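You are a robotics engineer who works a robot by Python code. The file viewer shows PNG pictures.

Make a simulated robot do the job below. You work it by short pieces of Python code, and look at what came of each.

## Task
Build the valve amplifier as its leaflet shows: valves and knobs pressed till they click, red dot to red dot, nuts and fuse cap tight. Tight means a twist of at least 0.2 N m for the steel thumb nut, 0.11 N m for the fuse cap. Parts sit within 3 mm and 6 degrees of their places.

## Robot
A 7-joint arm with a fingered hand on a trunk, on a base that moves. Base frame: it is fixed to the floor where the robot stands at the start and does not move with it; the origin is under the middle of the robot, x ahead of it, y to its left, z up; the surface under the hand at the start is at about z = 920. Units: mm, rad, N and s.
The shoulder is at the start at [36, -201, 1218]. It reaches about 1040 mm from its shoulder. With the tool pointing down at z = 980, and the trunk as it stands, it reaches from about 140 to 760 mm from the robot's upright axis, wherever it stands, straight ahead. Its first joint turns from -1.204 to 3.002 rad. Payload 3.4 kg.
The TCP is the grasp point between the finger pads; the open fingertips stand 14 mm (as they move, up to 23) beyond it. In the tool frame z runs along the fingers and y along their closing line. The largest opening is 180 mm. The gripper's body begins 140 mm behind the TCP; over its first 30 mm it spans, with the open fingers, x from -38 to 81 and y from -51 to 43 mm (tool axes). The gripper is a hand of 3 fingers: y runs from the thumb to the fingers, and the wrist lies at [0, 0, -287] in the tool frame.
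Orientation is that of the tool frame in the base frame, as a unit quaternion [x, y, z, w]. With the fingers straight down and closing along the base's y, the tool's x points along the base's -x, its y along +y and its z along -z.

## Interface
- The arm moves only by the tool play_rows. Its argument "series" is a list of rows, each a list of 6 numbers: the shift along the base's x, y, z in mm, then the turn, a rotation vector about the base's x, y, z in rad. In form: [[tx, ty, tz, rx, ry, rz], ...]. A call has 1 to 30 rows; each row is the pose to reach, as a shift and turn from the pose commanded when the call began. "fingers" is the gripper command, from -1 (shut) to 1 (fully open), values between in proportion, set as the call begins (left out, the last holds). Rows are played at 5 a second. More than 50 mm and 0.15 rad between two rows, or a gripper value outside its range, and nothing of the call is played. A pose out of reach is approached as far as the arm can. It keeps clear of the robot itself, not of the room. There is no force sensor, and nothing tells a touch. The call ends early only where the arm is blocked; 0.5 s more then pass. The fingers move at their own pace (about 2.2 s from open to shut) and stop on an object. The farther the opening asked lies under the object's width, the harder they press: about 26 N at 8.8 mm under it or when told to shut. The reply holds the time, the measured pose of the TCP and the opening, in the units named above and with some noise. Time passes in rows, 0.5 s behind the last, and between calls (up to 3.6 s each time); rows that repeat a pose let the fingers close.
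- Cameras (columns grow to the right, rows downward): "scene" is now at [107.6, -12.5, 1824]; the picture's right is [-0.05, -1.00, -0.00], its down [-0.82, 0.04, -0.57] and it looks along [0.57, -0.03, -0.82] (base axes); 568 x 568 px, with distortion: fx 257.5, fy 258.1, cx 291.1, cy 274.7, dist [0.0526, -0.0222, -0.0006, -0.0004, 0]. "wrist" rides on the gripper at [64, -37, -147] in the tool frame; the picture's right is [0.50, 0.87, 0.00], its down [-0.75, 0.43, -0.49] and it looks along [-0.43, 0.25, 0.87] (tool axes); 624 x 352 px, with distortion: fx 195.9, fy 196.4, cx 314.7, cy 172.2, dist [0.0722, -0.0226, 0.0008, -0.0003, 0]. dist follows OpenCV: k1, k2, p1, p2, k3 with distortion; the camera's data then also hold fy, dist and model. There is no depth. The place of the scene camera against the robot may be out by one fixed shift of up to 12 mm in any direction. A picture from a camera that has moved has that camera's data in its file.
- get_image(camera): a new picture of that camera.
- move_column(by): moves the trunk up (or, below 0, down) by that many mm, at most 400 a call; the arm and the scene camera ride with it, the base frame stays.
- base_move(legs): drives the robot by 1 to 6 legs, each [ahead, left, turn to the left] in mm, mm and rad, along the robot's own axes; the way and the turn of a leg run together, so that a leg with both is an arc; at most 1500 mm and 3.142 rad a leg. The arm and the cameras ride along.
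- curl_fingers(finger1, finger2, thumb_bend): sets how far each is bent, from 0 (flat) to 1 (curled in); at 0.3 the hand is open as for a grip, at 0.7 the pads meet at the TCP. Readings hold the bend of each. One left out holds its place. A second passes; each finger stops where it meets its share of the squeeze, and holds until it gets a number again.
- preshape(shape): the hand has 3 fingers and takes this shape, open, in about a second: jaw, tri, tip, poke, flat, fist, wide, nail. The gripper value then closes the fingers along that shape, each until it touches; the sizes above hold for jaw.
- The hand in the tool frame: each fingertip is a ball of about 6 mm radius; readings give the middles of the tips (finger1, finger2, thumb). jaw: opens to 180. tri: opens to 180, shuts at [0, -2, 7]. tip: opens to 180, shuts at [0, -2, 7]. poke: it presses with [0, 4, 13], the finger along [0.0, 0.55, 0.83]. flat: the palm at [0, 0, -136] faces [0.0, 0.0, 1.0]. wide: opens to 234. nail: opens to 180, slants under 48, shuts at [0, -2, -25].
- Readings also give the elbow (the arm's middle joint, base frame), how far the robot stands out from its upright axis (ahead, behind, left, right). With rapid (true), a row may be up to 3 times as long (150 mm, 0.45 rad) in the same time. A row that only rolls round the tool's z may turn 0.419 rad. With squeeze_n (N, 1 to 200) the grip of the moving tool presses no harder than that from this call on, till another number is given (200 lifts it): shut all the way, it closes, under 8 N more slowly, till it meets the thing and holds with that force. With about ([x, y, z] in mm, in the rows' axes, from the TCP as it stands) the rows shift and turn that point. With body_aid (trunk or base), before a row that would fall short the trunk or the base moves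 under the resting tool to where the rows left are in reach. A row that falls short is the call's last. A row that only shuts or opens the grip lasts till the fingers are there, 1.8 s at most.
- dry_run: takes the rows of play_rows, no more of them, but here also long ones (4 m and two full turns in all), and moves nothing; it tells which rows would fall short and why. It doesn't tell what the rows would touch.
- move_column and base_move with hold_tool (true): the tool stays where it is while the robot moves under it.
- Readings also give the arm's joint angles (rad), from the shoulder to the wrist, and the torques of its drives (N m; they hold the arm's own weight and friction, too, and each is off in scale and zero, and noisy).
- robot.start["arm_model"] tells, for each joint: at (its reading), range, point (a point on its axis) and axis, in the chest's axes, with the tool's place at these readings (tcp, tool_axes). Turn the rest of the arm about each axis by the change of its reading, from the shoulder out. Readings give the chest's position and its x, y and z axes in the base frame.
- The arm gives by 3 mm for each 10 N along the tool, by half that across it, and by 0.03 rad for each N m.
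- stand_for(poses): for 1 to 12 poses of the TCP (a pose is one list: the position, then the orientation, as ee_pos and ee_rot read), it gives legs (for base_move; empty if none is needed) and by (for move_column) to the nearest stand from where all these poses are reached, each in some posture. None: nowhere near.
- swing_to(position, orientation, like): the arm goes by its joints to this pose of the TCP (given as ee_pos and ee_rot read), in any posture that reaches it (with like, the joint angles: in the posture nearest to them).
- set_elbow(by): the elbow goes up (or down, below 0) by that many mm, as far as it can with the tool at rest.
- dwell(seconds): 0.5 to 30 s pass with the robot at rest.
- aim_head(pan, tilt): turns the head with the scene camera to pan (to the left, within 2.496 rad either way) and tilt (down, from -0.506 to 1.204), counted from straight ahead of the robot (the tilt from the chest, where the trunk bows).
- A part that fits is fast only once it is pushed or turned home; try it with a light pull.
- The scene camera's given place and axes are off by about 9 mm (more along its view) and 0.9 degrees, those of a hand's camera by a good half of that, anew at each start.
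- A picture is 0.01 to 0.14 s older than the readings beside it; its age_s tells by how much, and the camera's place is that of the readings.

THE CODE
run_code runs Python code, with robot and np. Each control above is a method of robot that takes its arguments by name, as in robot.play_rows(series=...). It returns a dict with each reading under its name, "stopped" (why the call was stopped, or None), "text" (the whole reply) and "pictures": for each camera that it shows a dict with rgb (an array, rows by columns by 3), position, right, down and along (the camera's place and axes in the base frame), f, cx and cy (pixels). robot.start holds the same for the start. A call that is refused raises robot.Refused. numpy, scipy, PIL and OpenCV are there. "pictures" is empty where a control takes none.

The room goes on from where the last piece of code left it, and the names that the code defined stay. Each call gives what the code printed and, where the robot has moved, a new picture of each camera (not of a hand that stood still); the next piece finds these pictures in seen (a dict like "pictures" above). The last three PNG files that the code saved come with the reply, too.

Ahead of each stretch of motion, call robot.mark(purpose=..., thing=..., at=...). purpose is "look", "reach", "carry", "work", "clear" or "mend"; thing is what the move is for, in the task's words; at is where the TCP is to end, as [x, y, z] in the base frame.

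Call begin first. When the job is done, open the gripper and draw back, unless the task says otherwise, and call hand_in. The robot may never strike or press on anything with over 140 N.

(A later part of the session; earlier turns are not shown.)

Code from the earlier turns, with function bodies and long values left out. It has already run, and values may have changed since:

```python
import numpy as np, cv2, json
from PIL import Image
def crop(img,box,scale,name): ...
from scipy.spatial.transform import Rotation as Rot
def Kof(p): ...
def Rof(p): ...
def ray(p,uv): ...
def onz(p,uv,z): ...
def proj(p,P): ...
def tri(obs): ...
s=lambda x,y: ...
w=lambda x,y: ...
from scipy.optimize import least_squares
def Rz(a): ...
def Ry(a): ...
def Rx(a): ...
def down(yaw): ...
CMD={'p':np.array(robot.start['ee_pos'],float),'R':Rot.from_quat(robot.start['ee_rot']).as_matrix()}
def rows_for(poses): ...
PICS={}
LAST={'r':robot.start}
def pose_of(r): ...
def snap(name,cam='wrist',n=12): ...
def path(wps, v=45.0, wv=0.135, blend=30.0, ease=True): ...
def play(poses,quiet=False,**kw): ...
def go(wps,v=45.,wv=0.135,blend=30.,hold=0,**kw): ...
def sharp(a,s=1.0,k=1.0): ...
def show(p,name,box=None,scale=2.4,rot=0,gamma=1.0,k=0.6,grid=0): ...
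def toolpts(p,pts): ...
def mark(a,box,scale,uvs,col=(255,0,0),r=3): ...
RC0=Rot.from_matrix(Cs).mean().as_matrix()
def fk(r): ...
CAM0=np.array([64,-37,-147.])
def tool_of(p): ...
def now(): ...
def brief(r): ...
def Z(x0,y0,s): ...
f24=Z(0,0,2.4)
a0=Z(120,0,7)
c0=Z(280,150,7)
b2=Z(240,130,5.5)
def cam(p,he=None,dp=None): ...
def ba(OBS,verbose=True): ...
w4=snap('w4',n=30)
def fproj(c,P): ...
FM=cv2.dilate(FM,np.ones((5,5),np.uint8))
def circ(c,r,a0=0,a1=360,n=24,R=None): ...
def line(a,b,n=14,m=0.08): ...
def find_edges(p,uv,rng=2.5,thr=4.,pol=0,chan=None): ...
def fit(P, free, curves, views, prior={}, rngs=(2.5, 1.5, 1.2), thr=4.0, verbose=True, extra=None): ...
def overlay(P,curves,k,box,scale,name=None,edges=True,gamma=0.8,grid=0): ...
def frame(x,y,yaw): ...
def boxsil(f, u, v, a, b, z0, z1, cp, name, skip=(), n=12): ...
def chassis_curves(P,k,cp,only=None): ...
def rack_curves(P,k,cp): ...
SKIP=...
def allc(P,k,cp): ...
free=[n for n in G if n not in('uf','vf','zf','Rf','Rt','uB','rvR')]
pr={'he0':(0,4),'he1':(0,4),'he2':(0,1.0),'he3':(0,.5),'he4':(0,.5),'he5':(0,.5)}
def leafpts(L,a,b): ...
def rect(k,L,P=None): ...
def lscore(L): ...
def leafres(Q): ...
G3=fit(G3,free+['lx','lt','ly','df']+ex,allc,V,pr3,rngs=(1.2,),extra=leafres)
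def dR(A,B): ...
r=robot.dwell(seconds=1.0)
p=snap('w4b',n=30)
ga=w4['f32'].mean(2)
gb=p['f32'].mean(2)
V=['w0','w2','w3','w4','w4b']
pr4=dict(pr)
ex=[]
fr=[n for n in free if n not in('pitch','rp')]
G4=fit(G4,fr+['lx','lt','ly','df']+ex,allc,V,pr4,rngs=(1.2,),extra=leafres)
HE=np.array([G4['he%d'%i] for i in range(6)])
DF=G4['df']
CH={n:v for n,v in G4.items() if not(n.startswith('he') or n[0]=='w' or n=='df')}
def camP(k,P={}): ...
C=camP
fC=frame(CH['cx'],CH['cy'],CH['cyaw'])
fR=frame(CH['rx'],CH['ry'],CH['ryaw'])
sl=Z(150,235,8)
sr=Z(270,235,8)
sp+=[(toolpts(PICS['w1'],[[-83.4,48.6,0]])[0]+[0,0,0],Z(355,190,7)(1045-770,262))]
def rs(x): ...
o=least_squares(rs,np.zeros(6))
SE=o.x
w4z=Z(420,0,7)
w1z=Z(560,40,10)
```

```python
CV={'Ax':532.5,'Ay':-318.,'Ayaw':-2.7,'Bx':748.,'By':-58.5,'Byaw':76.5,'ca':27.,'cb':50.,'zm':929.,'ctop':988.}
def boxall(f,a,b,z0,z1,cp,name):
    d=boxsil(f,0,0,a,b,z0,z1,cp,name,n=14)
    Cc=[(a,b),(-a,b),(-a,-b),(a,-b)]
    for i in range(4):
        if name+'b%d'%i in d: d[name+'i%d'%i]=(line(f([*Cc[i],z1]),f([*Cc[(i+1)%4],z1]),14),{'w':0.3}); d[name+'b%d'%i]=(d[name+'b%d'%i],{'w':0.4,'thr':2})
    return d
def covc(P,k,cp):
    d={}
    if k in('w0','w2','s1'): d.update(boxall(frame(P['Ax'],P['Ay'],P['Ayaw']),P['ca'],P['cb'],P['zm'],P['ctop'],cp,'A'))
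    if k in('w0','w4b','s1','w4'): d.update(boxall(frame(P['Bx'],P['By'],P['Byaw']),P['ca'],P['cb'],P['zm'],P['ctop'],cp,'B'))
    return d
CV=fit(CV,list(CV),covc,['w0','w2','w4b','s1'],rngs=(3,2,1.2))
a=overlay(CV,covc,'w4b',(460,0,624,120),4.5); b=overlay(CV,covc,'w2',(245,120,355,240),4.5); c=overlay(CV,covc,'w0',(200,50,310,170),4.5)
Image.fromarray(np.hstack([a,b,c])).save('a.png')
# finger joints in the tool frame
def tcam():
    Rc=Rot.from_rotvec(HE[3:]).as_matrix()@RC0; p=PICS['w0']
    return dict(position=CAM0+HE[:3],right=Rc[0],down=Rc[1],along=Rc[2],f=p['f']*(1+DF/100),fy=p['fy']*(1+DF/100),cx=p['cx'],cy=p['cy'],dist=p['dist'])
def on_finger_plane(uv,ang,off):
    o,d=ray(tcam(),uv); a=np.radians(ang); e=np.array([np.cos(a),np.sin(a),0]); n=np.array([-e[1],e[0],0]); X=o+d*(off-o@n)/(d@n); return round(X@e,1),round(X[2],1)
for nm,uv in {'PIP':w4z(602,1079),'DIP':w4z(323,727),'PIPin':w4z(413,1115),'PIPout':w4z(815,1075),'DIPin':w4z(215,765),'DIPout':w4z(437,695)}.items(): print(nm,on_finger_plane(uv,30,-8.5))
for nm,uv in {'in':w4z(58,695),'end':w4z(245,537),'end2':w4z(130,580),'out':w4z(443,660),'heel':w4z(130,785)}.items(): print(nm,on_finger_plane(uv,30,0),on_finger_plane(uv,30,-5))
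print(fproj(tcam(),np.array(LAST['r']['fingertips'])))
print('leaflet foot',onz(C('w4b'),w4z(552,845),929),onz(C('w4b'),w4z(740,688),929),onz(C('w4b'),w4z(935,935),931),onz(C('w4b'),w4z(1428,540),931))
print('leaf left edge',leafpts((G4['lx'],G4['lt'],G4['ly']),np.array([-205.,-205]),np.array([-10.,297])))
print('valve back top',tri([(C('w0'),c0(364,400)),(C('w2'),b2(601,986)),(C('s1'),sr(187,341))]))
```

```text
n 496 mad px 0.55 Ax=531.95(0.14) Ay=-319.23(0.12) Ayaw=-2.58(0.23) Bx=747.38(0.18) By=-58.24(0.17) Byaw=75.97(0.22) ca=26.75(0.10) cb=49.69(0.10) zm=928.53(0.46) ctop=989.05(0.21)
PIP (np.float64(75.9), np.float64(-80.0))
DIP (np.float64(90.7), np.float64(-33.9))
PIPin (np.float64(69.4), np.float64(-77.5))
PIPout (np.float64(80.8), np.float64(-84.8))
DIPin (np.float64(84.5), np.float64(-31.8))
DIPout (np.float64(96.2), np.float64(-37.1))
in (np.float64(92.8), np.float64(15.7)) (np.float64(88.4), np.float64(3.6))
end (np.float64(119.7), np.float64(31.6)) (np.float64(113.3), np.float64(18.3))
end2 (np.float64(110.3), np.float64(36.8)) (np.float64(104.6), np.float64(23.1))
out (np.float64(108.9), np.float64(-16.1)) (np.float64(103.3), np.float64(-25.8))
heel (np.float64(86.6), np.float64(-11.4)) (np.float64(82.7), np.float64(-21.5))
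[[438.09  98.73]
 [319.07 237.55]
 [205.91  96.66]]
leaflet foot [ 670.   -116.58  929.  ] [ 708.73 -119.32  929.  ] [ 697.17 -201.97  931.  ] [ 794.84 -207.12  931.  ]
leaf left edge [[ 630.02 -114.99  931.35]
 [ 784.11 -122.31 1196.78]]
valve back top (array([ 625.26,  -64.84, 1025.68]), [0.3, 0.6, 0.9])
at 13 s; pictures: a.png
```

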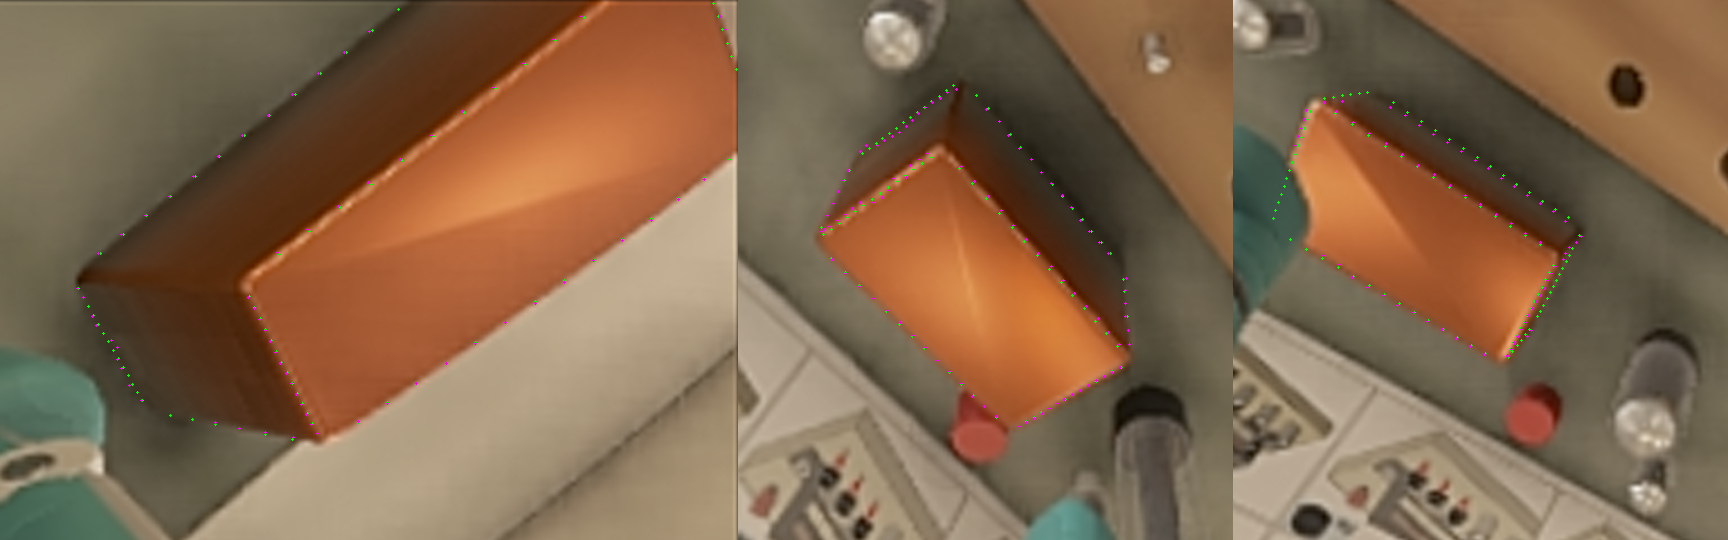

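```python
def U(a): return np.array([np.cos(np.radians(a)),np.sin(np.radians(a)),0])
def fv(w): return float(np.clip(w/90.-1,-1,1))
gB=np.array([CV['Bx'],CV['By'],976.])-9*U(CV['Byaw']); RB=down(CV['Byaw']+90)
print(gB)
print(robot.dry_run(series=rows_for([([700,15,1085],RB),(gB+[0,6,60],RB),(gB,RB),(gB+[0,0,70],RB)]))['text'])
print(robot.dry_run(series=rows_for([([720,300,1060],down(87))]))['text'])
print(robot.dry_run(series=rows_for([([545,190,1100],down(87)),([545,190,1020],down(87))]))['text'])
```

```text
[745.19 -66.97 976.  ]
every row is in reach
fingertips at the last pose, as now bent (base frame): [[812.0, -134.0, 1040.0], [651.0, -93.0, 1040.0], [767.0, 26.0, 1040.0]]
would fall short: row 1 (row 1: joint 2 at its end (1 is at the shoulder); short by 123.0 mm and 0.785 rad; no clear posture reaches the last pose from here; it does with the base 141.0 mm ahead and 141.0 to the left; with body_aid the robot looks for a place from which the rows are in reach)
fingertips at the last pose, as now bent (base frame): [[666.0, 220.0, 1054.0], [675.0, 386.0, 1054.0], [814.0, 295.0, 1054.0]]
every row is in reach
fingertips at the last pose, as now bent (base frame): [[491.0, 110.0, 1014.0], [500.0, 276.0, 1014.0], [639.0, 185.0, 1014.0]]
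at 13 s; pictures: scene, wrist
```

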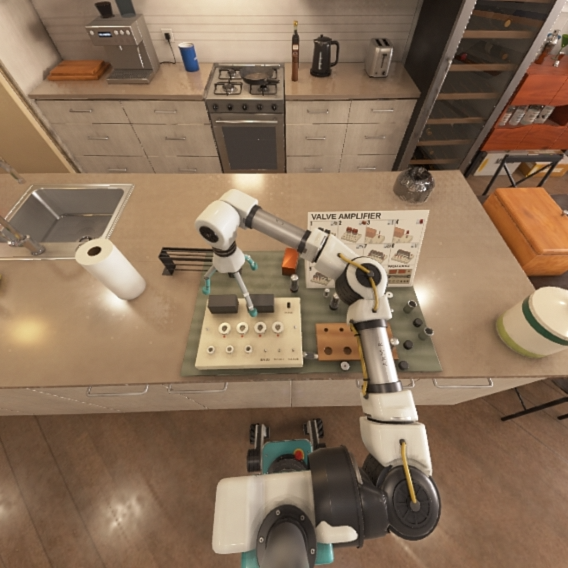

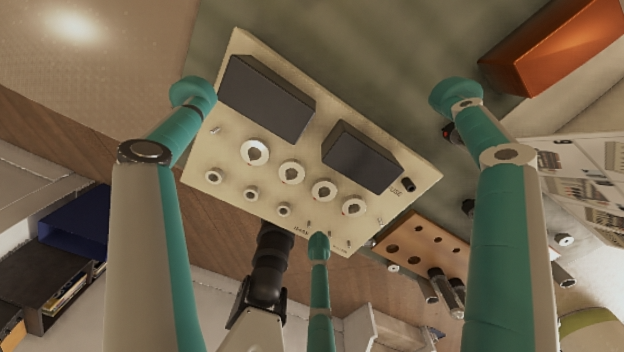

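```python
robot.mark(purpose='reach',thing='transformer cover',at=gB.tolist())
r=go([([705,25,1085],RB),(gB+[1,6,52],RB)],v=38,hold=2,fingers=fv(112))
p=snap('w5'); show(p,'a.png',grid=0); print(r['elbow'])
```

```text
t 16.1 stop None tcp [ 744.87  -58.65 1028.83] dp [-1.32  2.32  0.83] drot [ 0.09  0.21 -0.08] w 112.1 bend [0.45, 0.45, 0.45]
   tips [[53.7, 30.7, 6.8], [-53.9, 31.8, 6.8], [-0.2, -62.3, 7.3]] q [1.766, 0.094, -1.578, 0.428, -1.518, 1.702, -0.988] tau [28.6, -0.19, 5.8, 0.04, 0.84, -0.25, -0.04] roll [4.014, -1.92]
[418.2, -205.2, 1269.8]
at 16 s; pictures: scene, wrist, a.png
```

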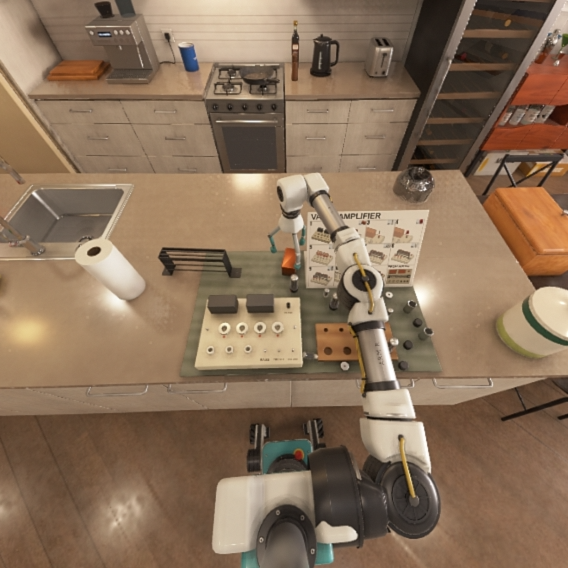

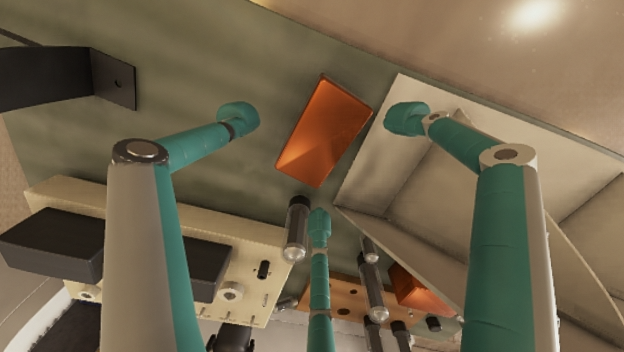

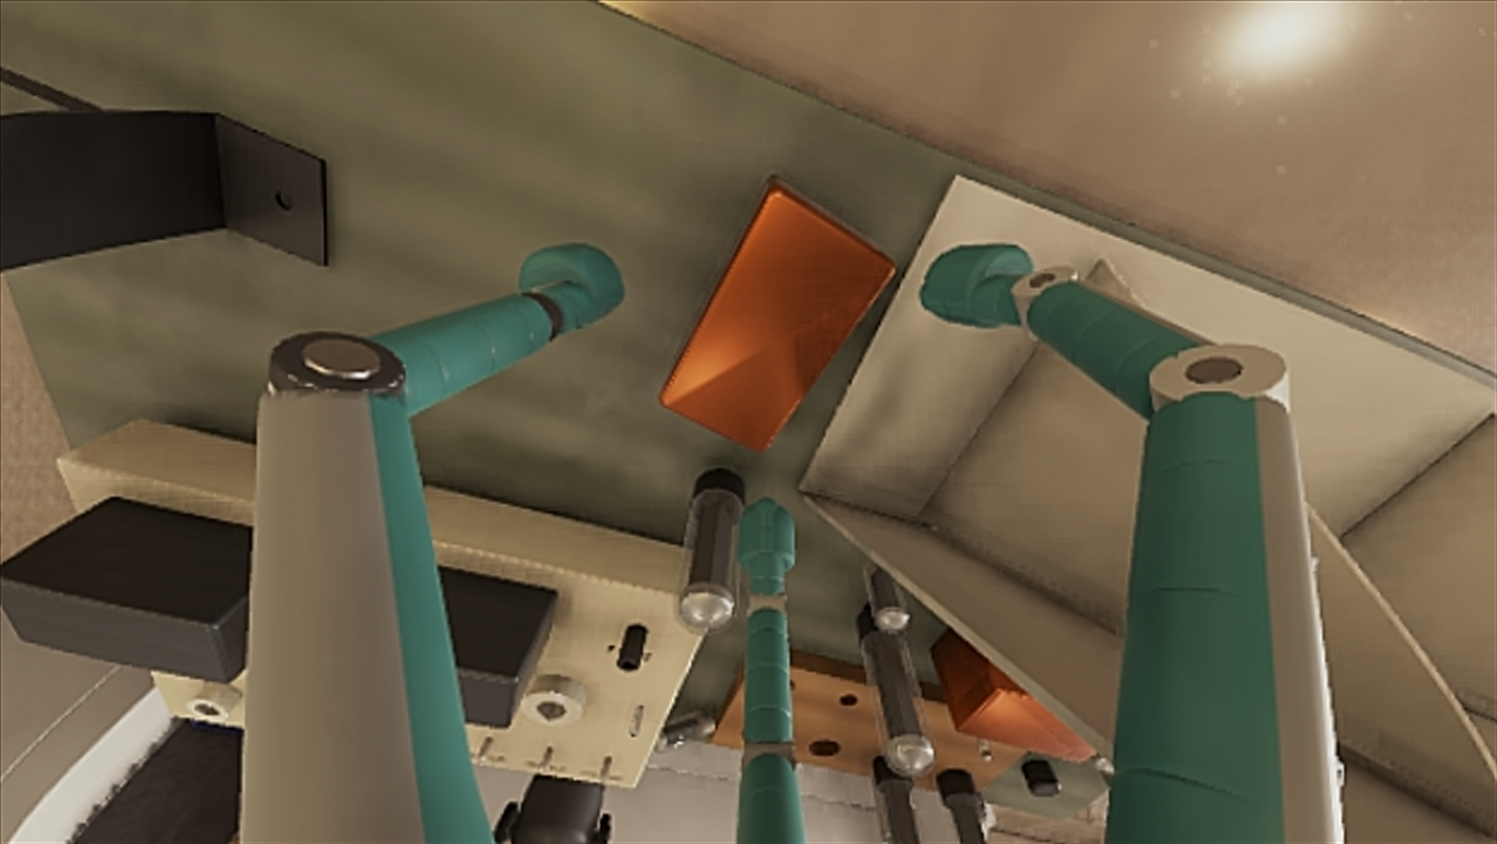

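```python
def auto_mask(p,grow=2):
    a=p['f32']; teal=((a[...,1]-a[...,0])>12)&((a[...,2]-a[...,0])>4)
    m=teal.astype(np.uint8); base=np.zeros_like(m)
    for poly in ([(98,352),(106,165),(110,140),(138,135),(170,145),(176,170),(212,352)],[(303,352),(309,255),(330,255),(337,352)],[(458,352),(475,165),(478,145),(520,140),(540,148),(565,352)]):
        cv2.fillPoly(base,[np.array(poly,np.int32)],1)
    p['mask']=cv2.dilate(m|base,np.ones((2*grow+1,2*grow+1),np.uint8)); return p
auto_mask(PICS['w5'])
def covB(P,k,cp):
    f=frame(P['Bx'],P['By'],P['Byaw']); a,b=P['ca'],P['cb']; Cc=[(a,b),(-a,b),(-a,-b),(a,-b)]
    return {'t%d'%i:(line(f([*Cc[i],P['ctop']]),f([*Cc[(i+1)%4],P['ctop']]),20),{'chan':[1,-1,0]}) for i in range(4)}
B5=fit(CV,['Bx','By','Byaw','ca','cb'],covB,['w5'],rngs=(3,2,1.2))
overlay(B5,covB,'w5',(200,50,450,270),6,'a.png')
w5z=f24
for nm,uv in {'PIP':f24(1216,369),'DIP':f24(1043,279)}.items(): print(nm,on_finger_plane(uv,30,-8.5))
```

```text
n 80 mad px 0.12 Bx=747.17(0.06) By=-57.19(0.05) Byaw=75.98(0.11) ca=27.65(0.05) cb=50.60(0.06)
PIP (np.float64(76.1), np.float64(-80.1))
DIP (np.float64(76.7), np.float64(-31.1))
at 16 s; pictures: a.png
```

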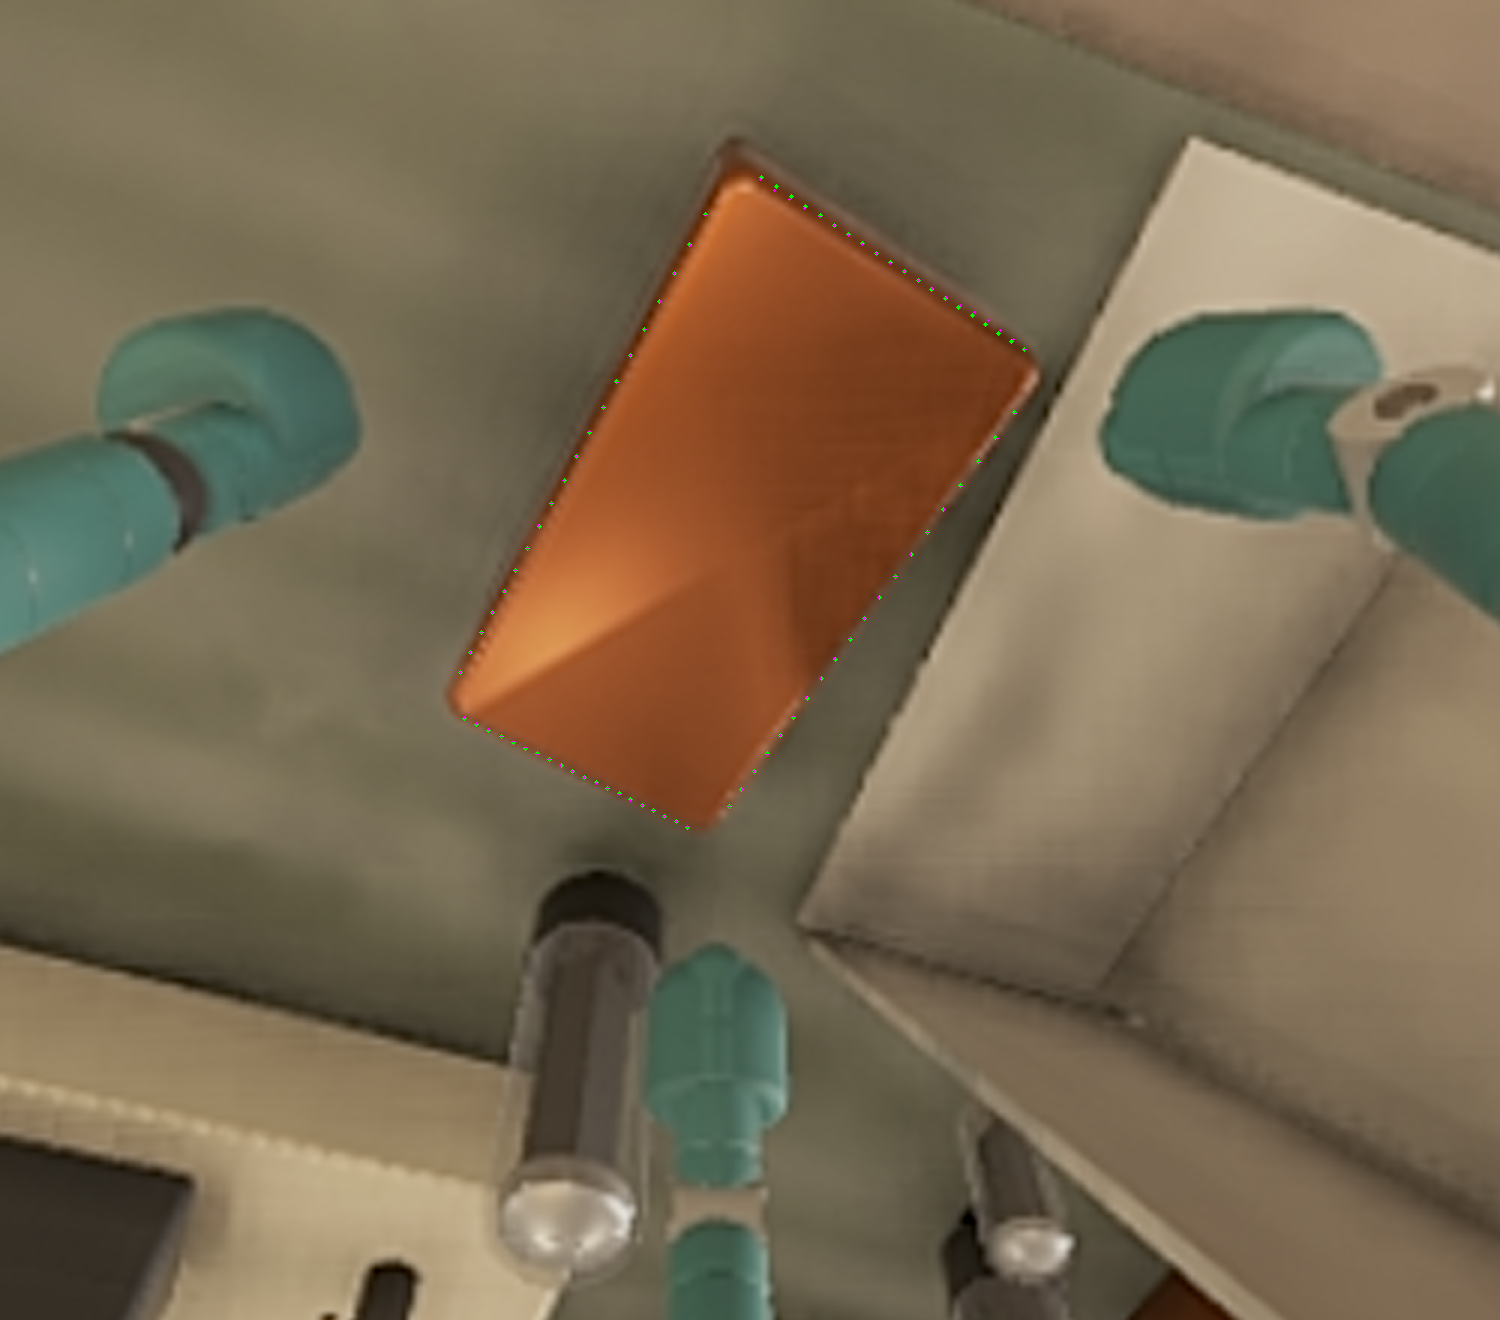

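```python
g=gB+[1,-1.5,0]
r=go([(g,RB)],v=25,quiet=True)
r=play([(g,RB)],fingers=-1,squeeze_n=15)
p=auto_mask(snap('w6')); show(p,'a.png',(160,30,480,290),4.6,grid=20,k=.3)
```

```text
t 22.1 stop None tcp [745.13 -69.85 978.69] dp [-1.06 -1.38  2.69] drot [ 0.11  0.1  -0.12] w 52.6 bend [0.71, 0.71, 0.47]
   tips [[3.6, 1.7, 6.7], [-4.2, 3.5, 6.0], [0.3, -61.1, 7.1]] q [1.698, 0.14, -1.587, 0.496, -1.531, 1.634, -0.967] tau [29.7, -0.08, 6.33, 0.25, 0.89, -0.1, -0.06] roll [3.84, -1.92]
at 22 s; pictures: scene, wrist, a.png
```

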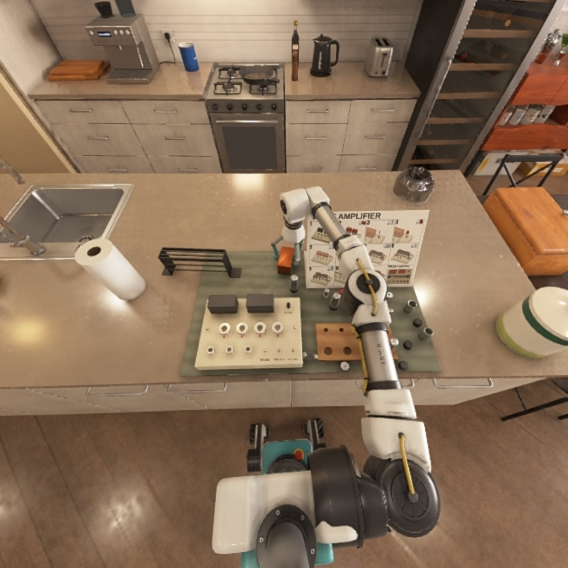

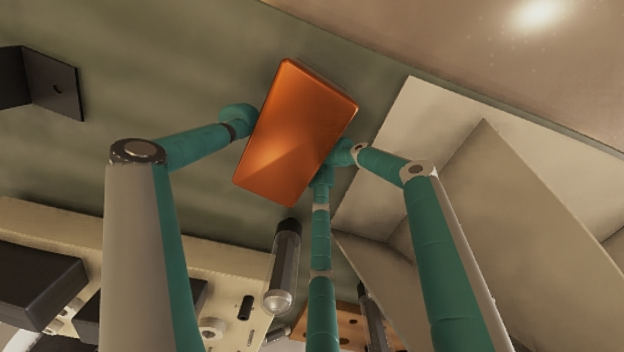

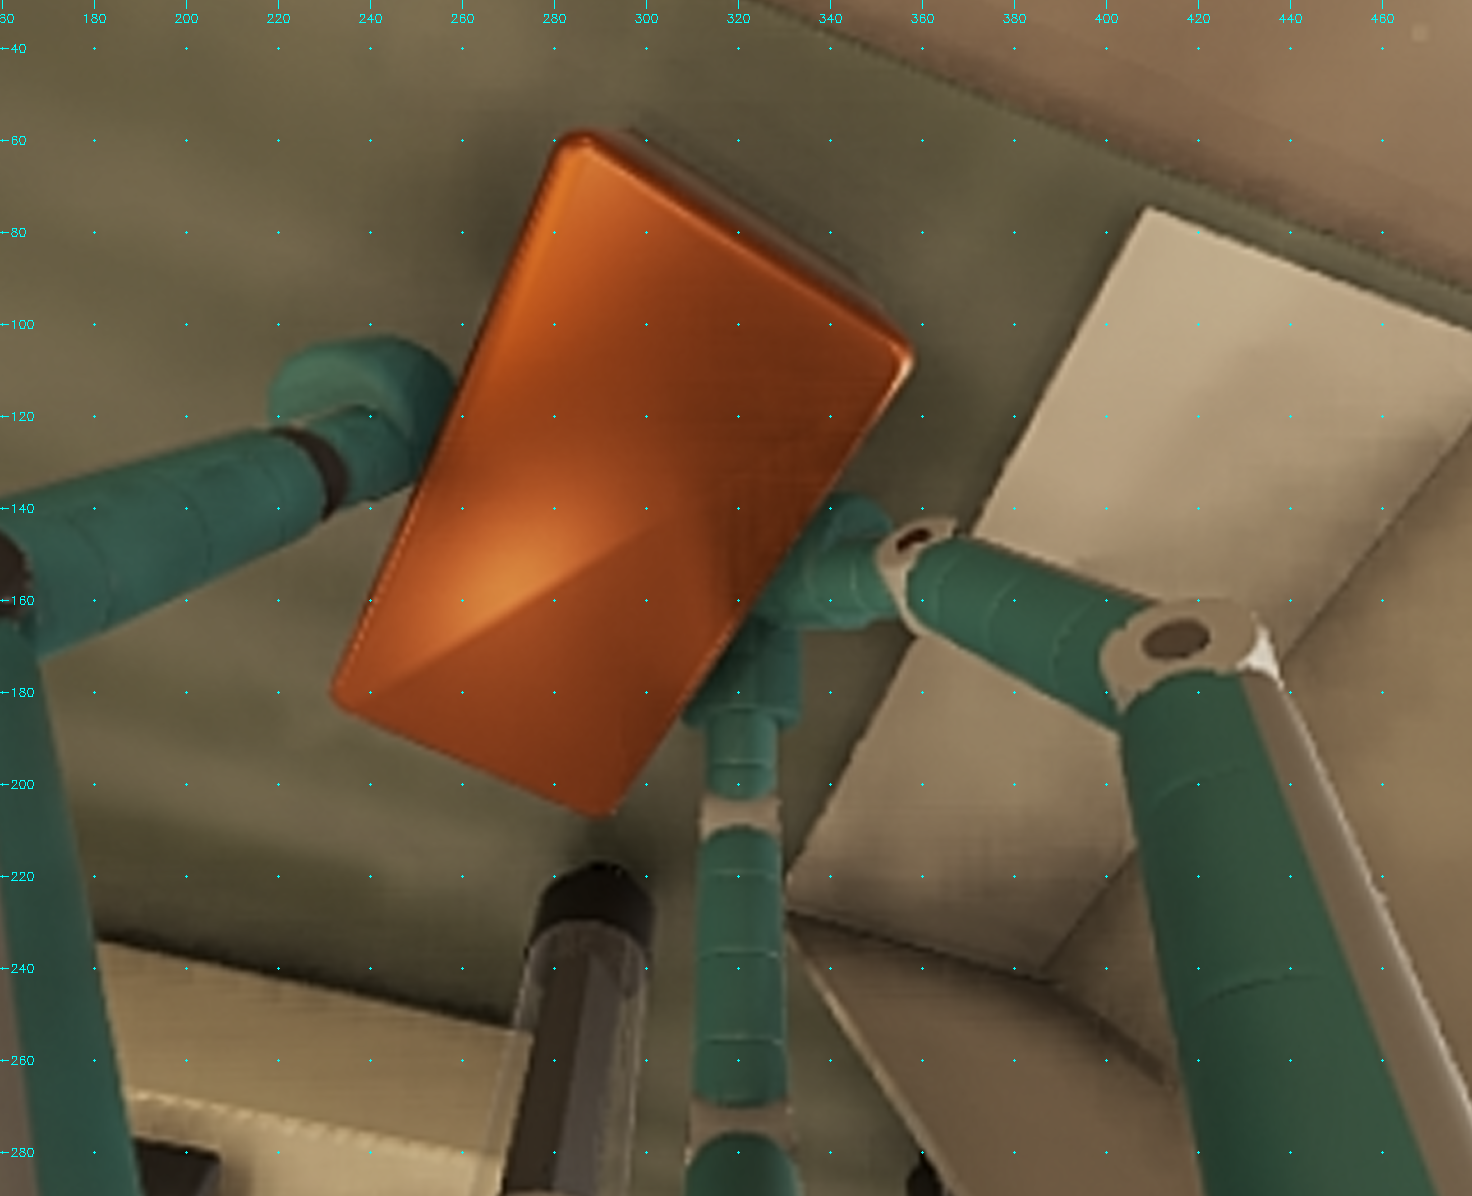

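```python
def pose6(P,n): return np.array([P[n+'x'],P[n+'y'],P[n+'z']]),Rz(P[n+'yaw'])@Ry(P[n+'ry'])@Rx(P[n+'rx'])
def cov6(P,k,cp):
    o,R=pose6(P,'o'); a,b=27.65,50.6; Cc=np.array([(a,b,0),(-a,b,0),(-a,-b,0),(a,-b,0)]); T=o+Cc@R.T; Bm=T-60*R[:,2]; d={}
    for i in range(4):
        j=(i+1)%4; d['t%d'%i]=(line(T[i],T[j],24),{'chan':[1,-1,0]}); m=(T[i]+T[j])/2
        if (cp-m)@(m-o)/np.linalg.norm(m-o)>8: d['b%d'%i]=(line(Bm[i],Bm[j],14),{'thr':1.5,'w':.5})
    return d
def toolP(k,P={}):
    c=camP(k,P); Rc=np.array([c['right'],c['down'],c['along']]); Rt=Rc.T@Rot.from_rotvec(HE[3:]).as_matrix()@RC0
    return c['position']-Rt@(CAM0+HE[:3]),Rt
w6z=Z(160,30,4.6); cs=[onz(C('w6'),w6z(*q),989) for q in [(570,122),(920,352),(608,822),(326,697)]]; print(np.array(cs),np.mean(cs,0))
O={'ox':np.mean(cs,0)[0],'oy':np.mean(cs,0)[1],'oz':989.,'oyaw':76.,'orx':0.,'ory':0.}
O1=fit(O,['ox','oy','oz','oyaw'],cov6,['w6'],rngs=(3,2,1.2))
O2=fit(O1,list(O),cov6,['w6'],rngs=(2,1.2))
overlay(O2,cov6,'w6',(210,40,390,220),7,'a.png')
Pt,Rt=toolP('w6'); o,R=pose6(O2,'o'); print(Rt.T@(o-Pt))
```

```text
[[810.3  -27.46 989.  ]
 [797.   -80.76 989.  ]
 [699.23 -57.2  989.  ]
 [713.03  -3.33 989.  ]] [754.89 -42.19 989.  ]
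n 93 mad px 0.17 ox=754.48(0.05) oy=-41.98(0.04) oz=989.12(0.10) oyaw=76.21(0.07)
n 94 mad px 0.18 ox=754.48(0.06) oy=-41.96(0.05) oz=988.77(0.14) oyaw=76.25(0.08) orx=0.44(0.13) ory=0.08(0.34)
[  2.23 -29.34 -10.05]
at 22 s; pictures: a.png
```

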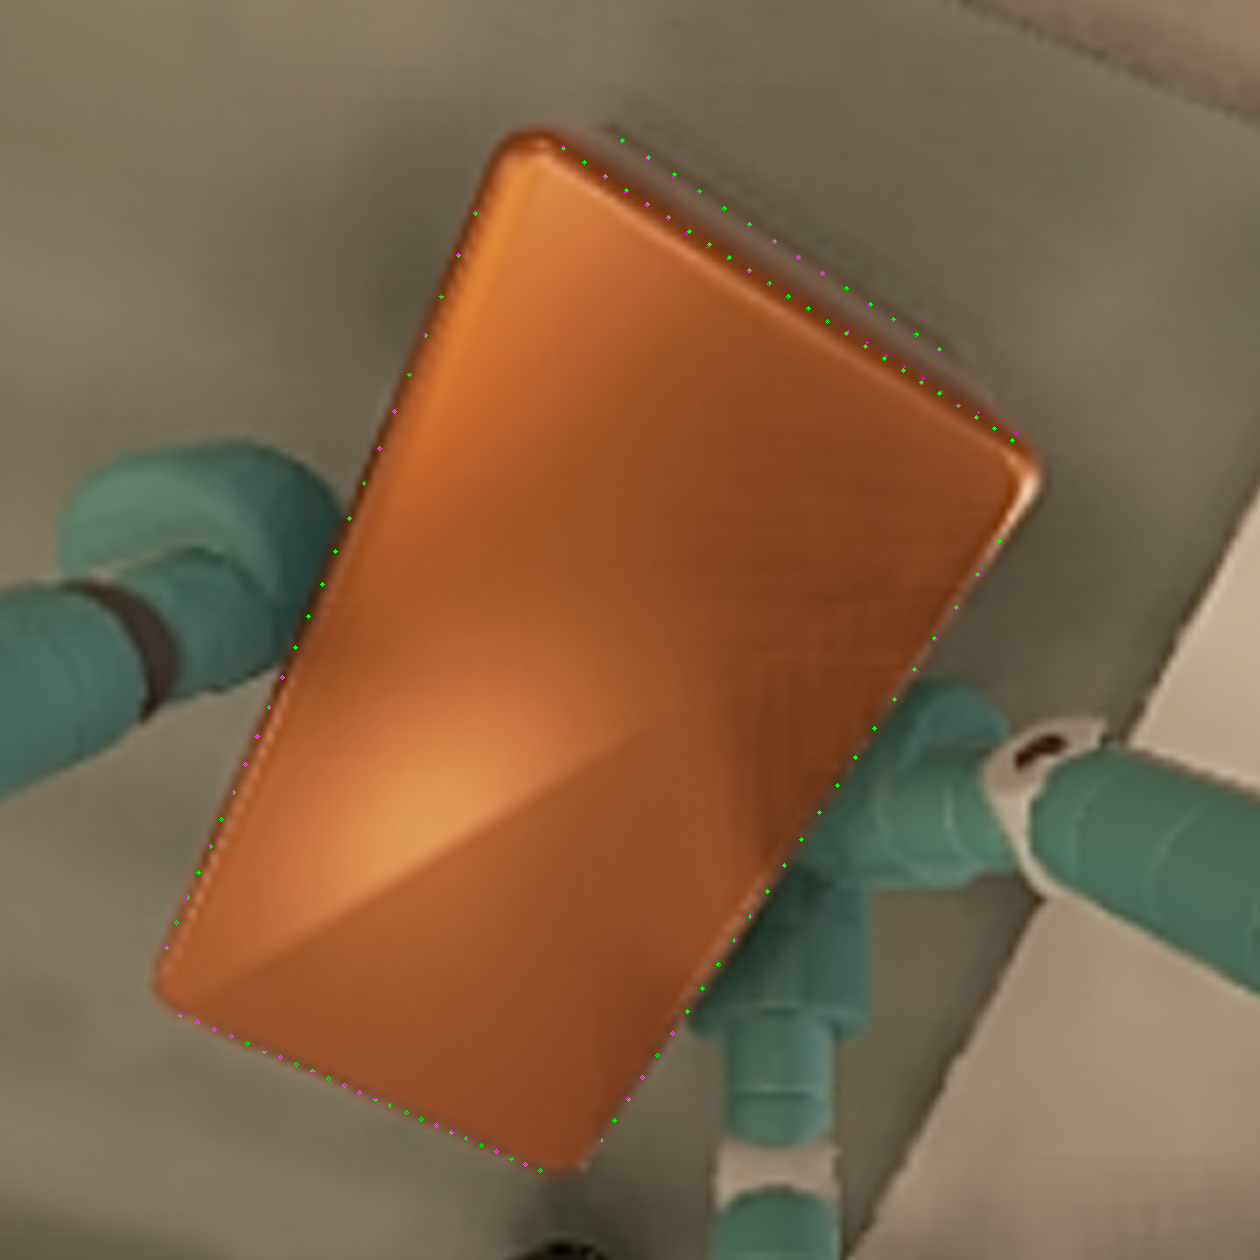

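```python
HELD=(Rt.T@(o-Pt),Rt.T@R)
def tool_for(o,R,held): Rt=R@held[1].T; return o-Rt@held[0],Rt
T1=fC([82,100,CH['zT']]); T2=fC([82,-30,CH['zT']])
Pg,Rg=tool_for(T1+[0,0,60+9],Rz(CH['cyaw']),HELD); print(T1,Pg)
robot.mark(purpose='carry',thing='transformer cover',at=(Pg-[0,0,63]).tolist())
r=go([(g+[0,8,45],RB),([690,20,1100],down(145)),(Pg+[20,-20,8],Rg),(Pg,Rg)],v=36,wv=.12,hold=3)
p=auto_mask(snap('w7')); show(p,'a.png',grid=0); snap('s7','scene')
```

```text
[ 543.57  191.   1033.46] [ 514.42  194.77 1092.32]
t 26.7 stop None tcp [ 513.89  194.87 1094.55] dp [-0.53  0.1   2.23] drot [ 0.11 -0.04  0.21] w 52.3 bend [0.71, 0.71, 0.47]
   tips [[2.7, 2.7, 6.8], [-4.2, 3.5, 6.0], [0.3, -61.1, 7.1]] q [1.883, -0.079, -1.494, 1.068, -1.374, 1.744, 1.225] tau [24.24, 1.39, 9.62, -1.73, 0.76, -0.17, -0.08] roll [1.745, -4.189]
at 27 s; pictures: scene, wrist, a.png
```

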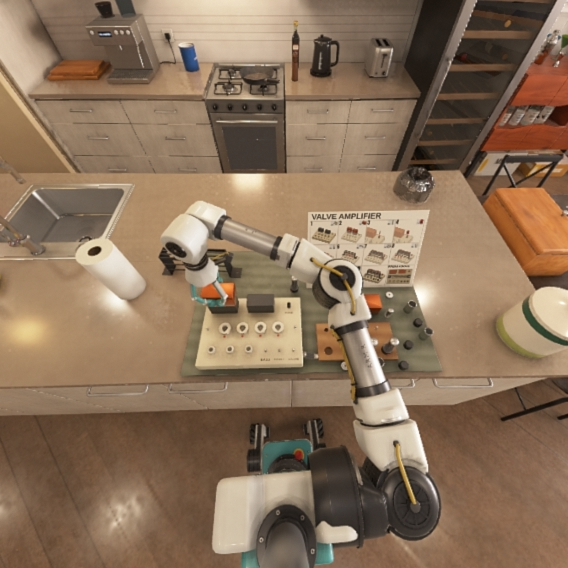

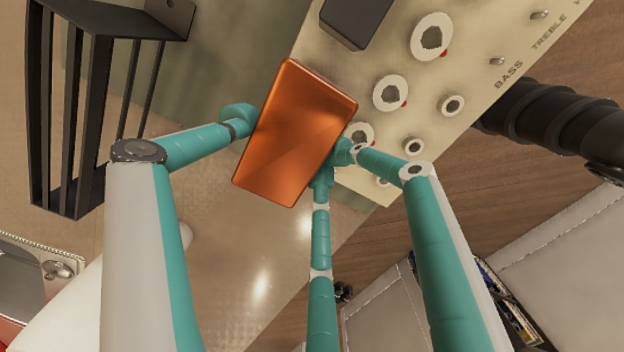

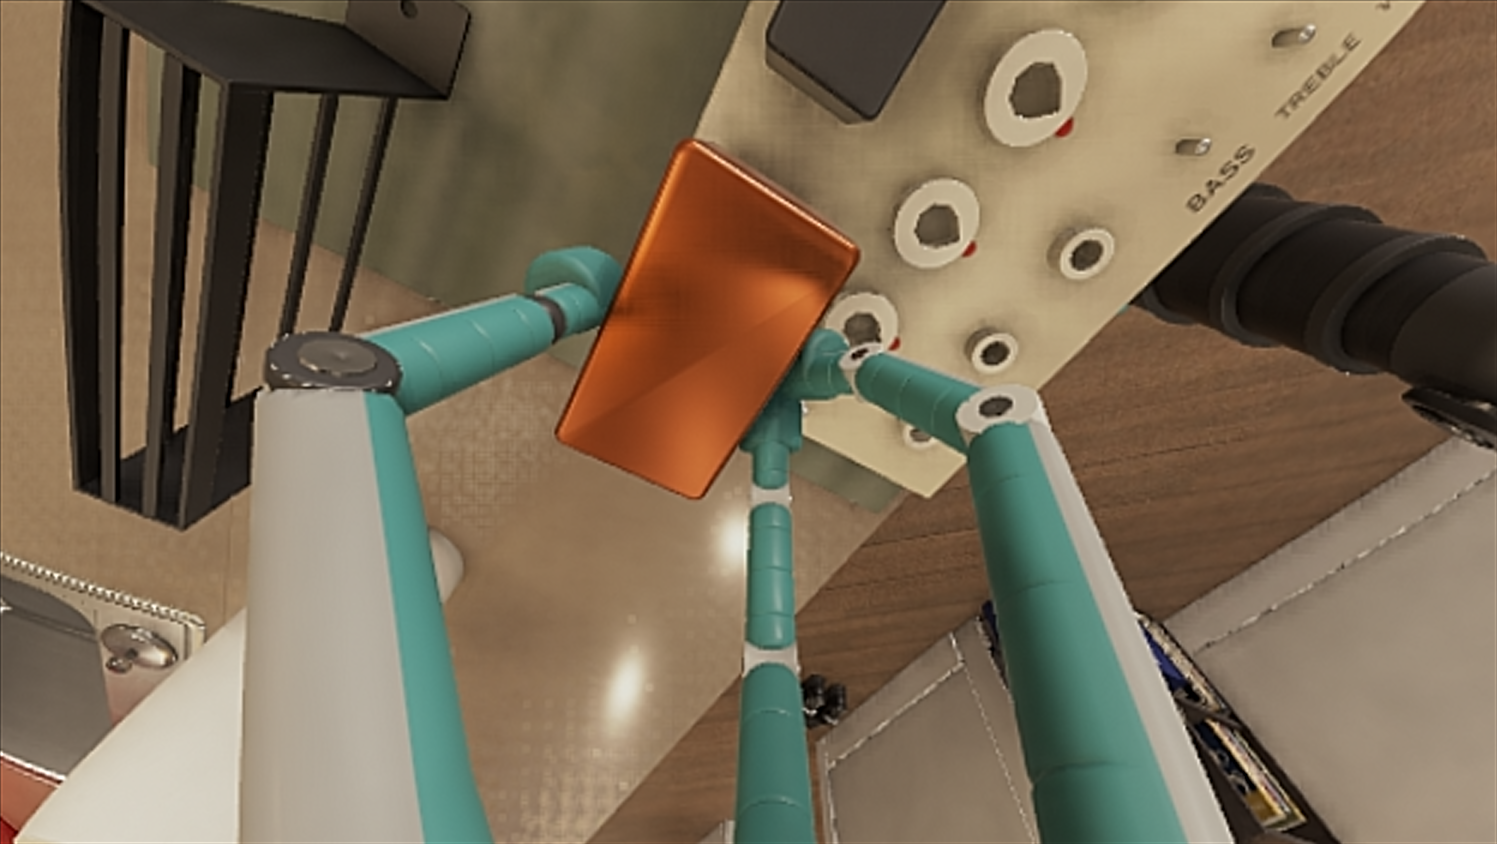

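```python
def register(k,names,curves=chassis_curves,base=None,sp=1.0,sr=.15,rngs=(3,1.5,1.2),verbose=True):
    P=dict(CH if base is None else base); ns=['%s_%d'%(k,i) for i in range(6)]; P.update({n:0. for n in ns})
    cf=lambda P,k,cp:{n:v for n,v in curves(P,k,cp).items() if any(n.startswith(s) for s in names)}
    P=fit(P,ns,cf,[k],{n:(0,sp if i<3 else sr) for i,n in enumerate(ns)},rngs=rngs,verbose=verbose)
    PICS[k]['dp']=np.array([P[n] for n in ns]); PICS[k]['reg']=names; register.cf=cf; register.P=P; return P
def toC(X): return Rz(-CH['cyaw'])@(np.array(X)-[CH['cx'],CH['cy'],0])
def held_cover(k,held):
    Pt,Rt=toolP(k); o=Pt+Rt@held[0]; e=Rot.from_matrix(Rt@held[1]).as_euler('ZYX',degrees=True)
    O={'ox':o[0],'oy':o[1],'oz':o[2],'oyaw':e[0],'ory':e[1],'orx':e[2]}; O=fit(O,list(O),cov6,[k],rngs=(2,1.2)); o,R=pose6(O,'o')
    return O,(Rt.T@(o-Pt),Rt.T@R)
register('w7',['sh2','sh3','so2','so3','th2','th3','T2t','cF','cL'])
a=overlay(register.P,register.cf,'w7',(220,0,600,230),4)
O7,H7=held_cover('w7',HELD); print(H7[0],HELD[0],dR(H7[1],HELD[1]))
o,R=pose6(O7,'o'); print('top',toC(o),'bottom',toC(o-60*R[:,2]),'yaw',O7['oyaw']-CH['cyaw'])
Pt,Rt=toolP('w7'); print('by old hold: bottom',toC(Pt+Rt@(HELD[0]-60*HELD[1][:,2])))
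Image.fromarray(a).save('a.png'); overlay(O7,cov6,'s7',(180,265,270,335),12,'b.png')
```

```text
n 117 mad px 0.22 w7_0=-0.62(0.20) w7_1=0.05(0.28) w7_2=-0.72(0.33) w7_3=0.07(0.09) w7_4=0.17(0.10) w7_5=0.03(0.07)
n 88 mad px 0.19 ox=542.44(0.06) oy=191.27(0.05) oz=1103.68(0.16) oyaw=-2.23(0.10) ory=0.09(0.40) orx=0.56(0.14)
[  2.19 -29.32  -9.83] [  2.23 -29.34 -10.05] [ 0.05 -0.39 -0.25]
top [  80.86  100.22 1103.68] bottom [  80.76  100.81 1043.68] yaw 0.49528880584666446
by old hold: bottom [  80.74  100.37 1043.89]
at 27 s; pictures: a.png, b.png
```

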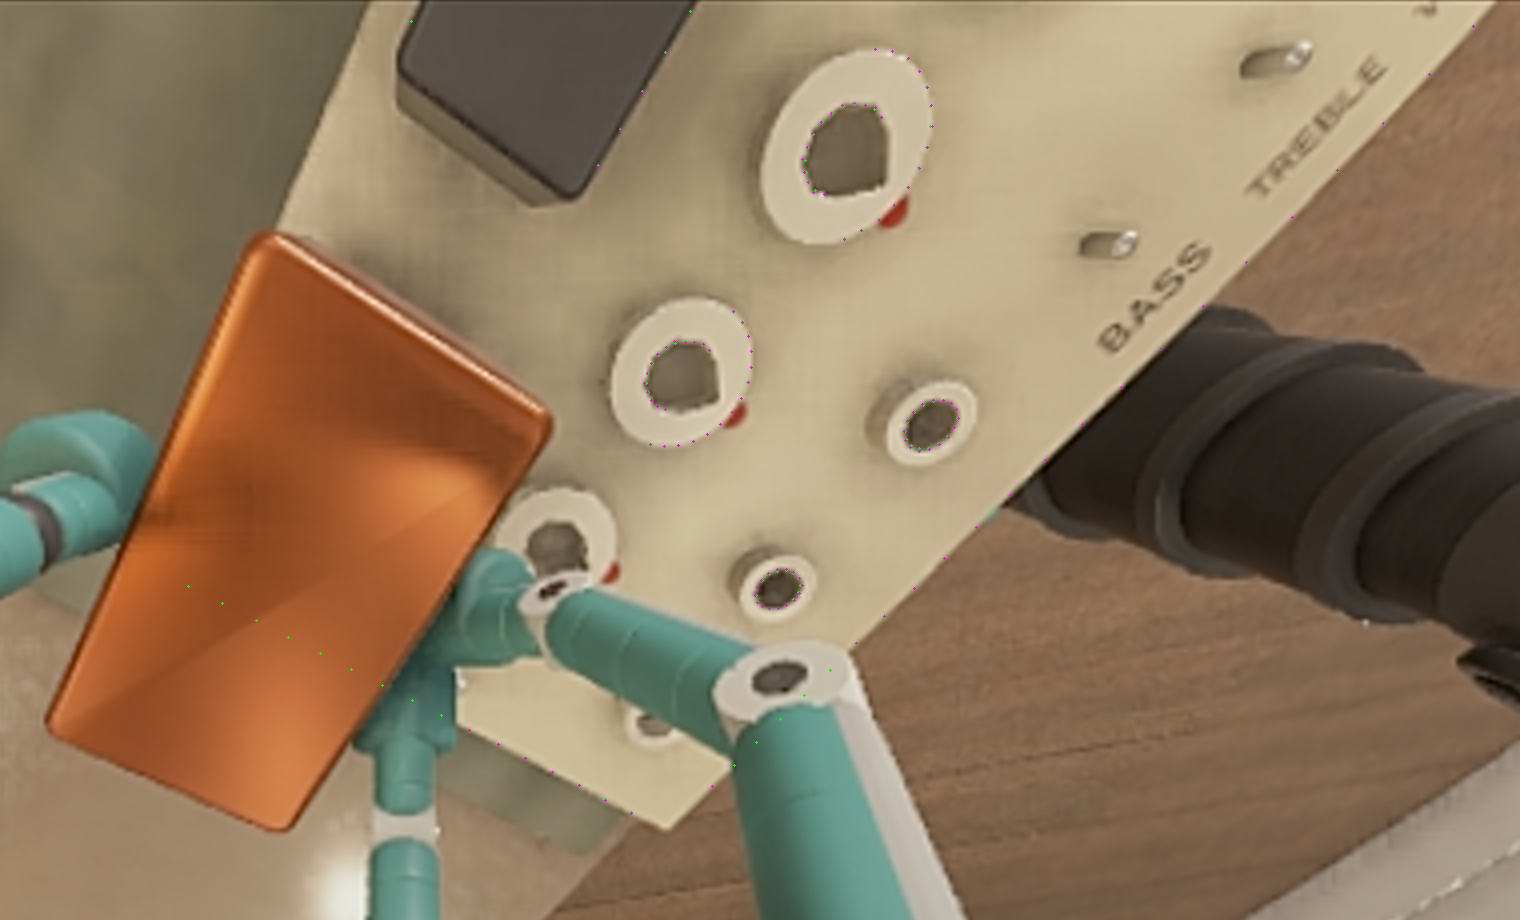

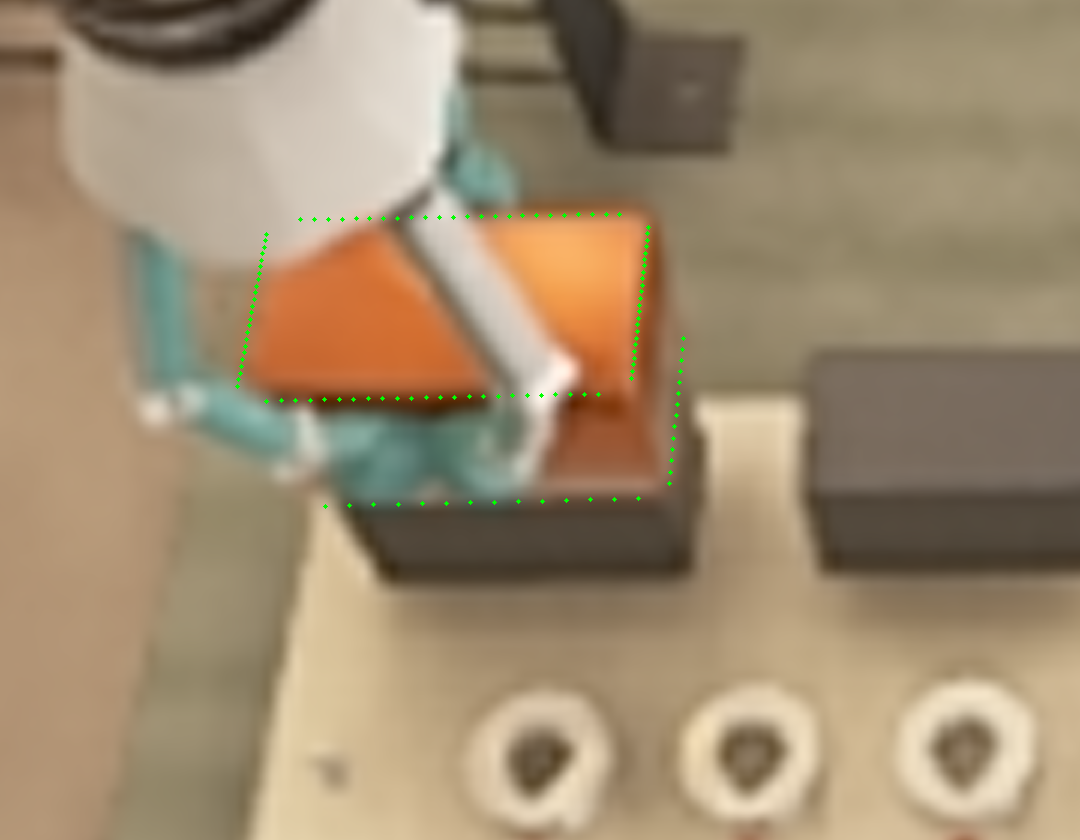

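```python
def shifted(d,yaw=0,about=None,R=None):
    Q=Rz(yaw) if R is None else R; about=CMD['p'] if about is None else np.array(about)
    return about+Q@(CMD['p']-about)+np.array(d,float),Q@CMD['R']
dC=lambda u,v,z:Rz(CH['cyaw'])@np.array([u,v,z],float)
p1,R1=shifted(dC(1.2,-0.5,-4),-0.45,o)
r=play([(p1,R1),(p1-[0,0,4],R1),(p1-[0,0,9],R1),(p1-[0,0,14],R1),(p1-[0,0,17],R1),(p1-[0,0,17],R1)])
p=auto_mask(snap('w8'))
register('w8',['sh2','sh3','so2','so3','th2','th3','T2t','cF'])
O8,H8=held_cover('w8',HELD); print(H8[0],dR(H8[1],HELD[1]))
o,R=pose6(O8,'o'); print('top',toC(o),'bottom',toC(o-60*R[:,2]),'yaw',O8['oyaw']-CH['cyaw'])
```

```text
t 28.0 stop None tcp [ 516.35  195.51 1078.28] dp [0.73 1.08 6.96] drot [ 0.49 -0.05  0.19] w 52.8 bend [0.71, 0.71, 0.47]
   tips [[2.4, 2.3, 7.3], [-4.4, 1.4, 6.2], [0.3, -61.1, 7.1]] q [1.861, -0.072, -1.508, 1.079, -1.389, 1.717, 1.234] tau [19.06, 0.66, 5.53, 0.12, 0.74, 0.35, -0.03] roll [1.745, -4.189]
n 110 mad px 0.26 w8_0=0.74(0.18) w8_1=-0.80(0.28) w8_2=-0.46(0.38) w8_3=-0.06(0.11) w8_4=0.07(0.08) w8_5=-0.01(0.08)
n 83 mad px 0.23 ox=547.73(0.07) oy=191.40(0.04) oz=1089.50(0.18) oyaw=-3.06(0.08) ory=-0.21(0.70) orx=-0.77(0.13)
[  1.46 -30.8  -11.61] [0.25 1.2  0.07]
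top [  86.13  100.6  1089.5 ] bottom [  86.34   99.79 1029.5 ] yaw -0.3341983103228827
at 28 s; pictures: scene, wrist
```

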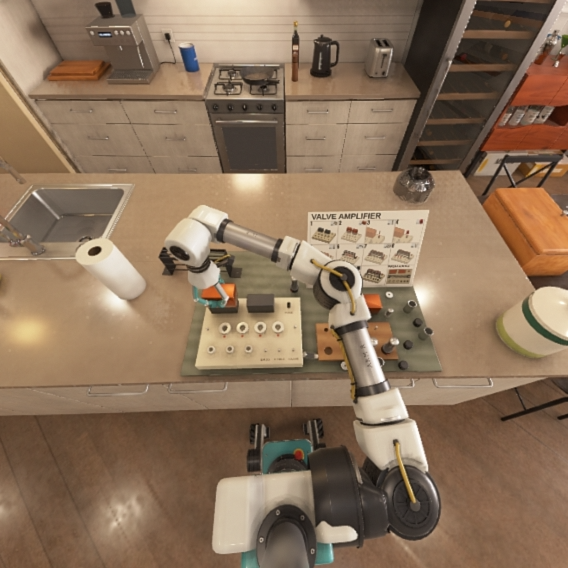

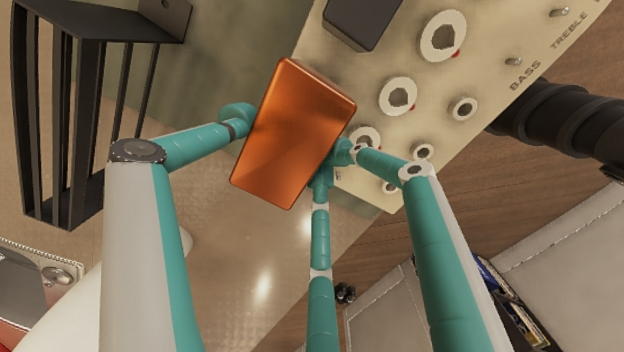

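```python
snap('s8','scene',n=30); snap('w8x',n=30)
def withT(P,k,cp):
    d=cov6(P,k,cp); d.update({n:v for n,v in chassis_curves(CH,k,cp).items() if n[0]=='T' or n[:2] in('sh','th')}); return d
a=overlay(O8,withT,'s8',(190,270,280,340),9,edges=False); b=show(PICS['s8'],None,(190,270,280,340),9,gamma=.7)
Image.fromarray(np.hstack([a,b])).save('a.png')
a=show(PICS['w7'],None,(215,30,385,220),4.5,gamma=.8); b=show(PICS['w8x'],None,(215,30,385,220),4.5,gamma=.8)
Image.fromarray(np.hstack([a,b])).save('b.png')
overlay(O8,withT,'w8',(215,0,495,220),5.5,'c.png')
```

```text
at 28 s; pictures: a.png, b.png, c.png
```

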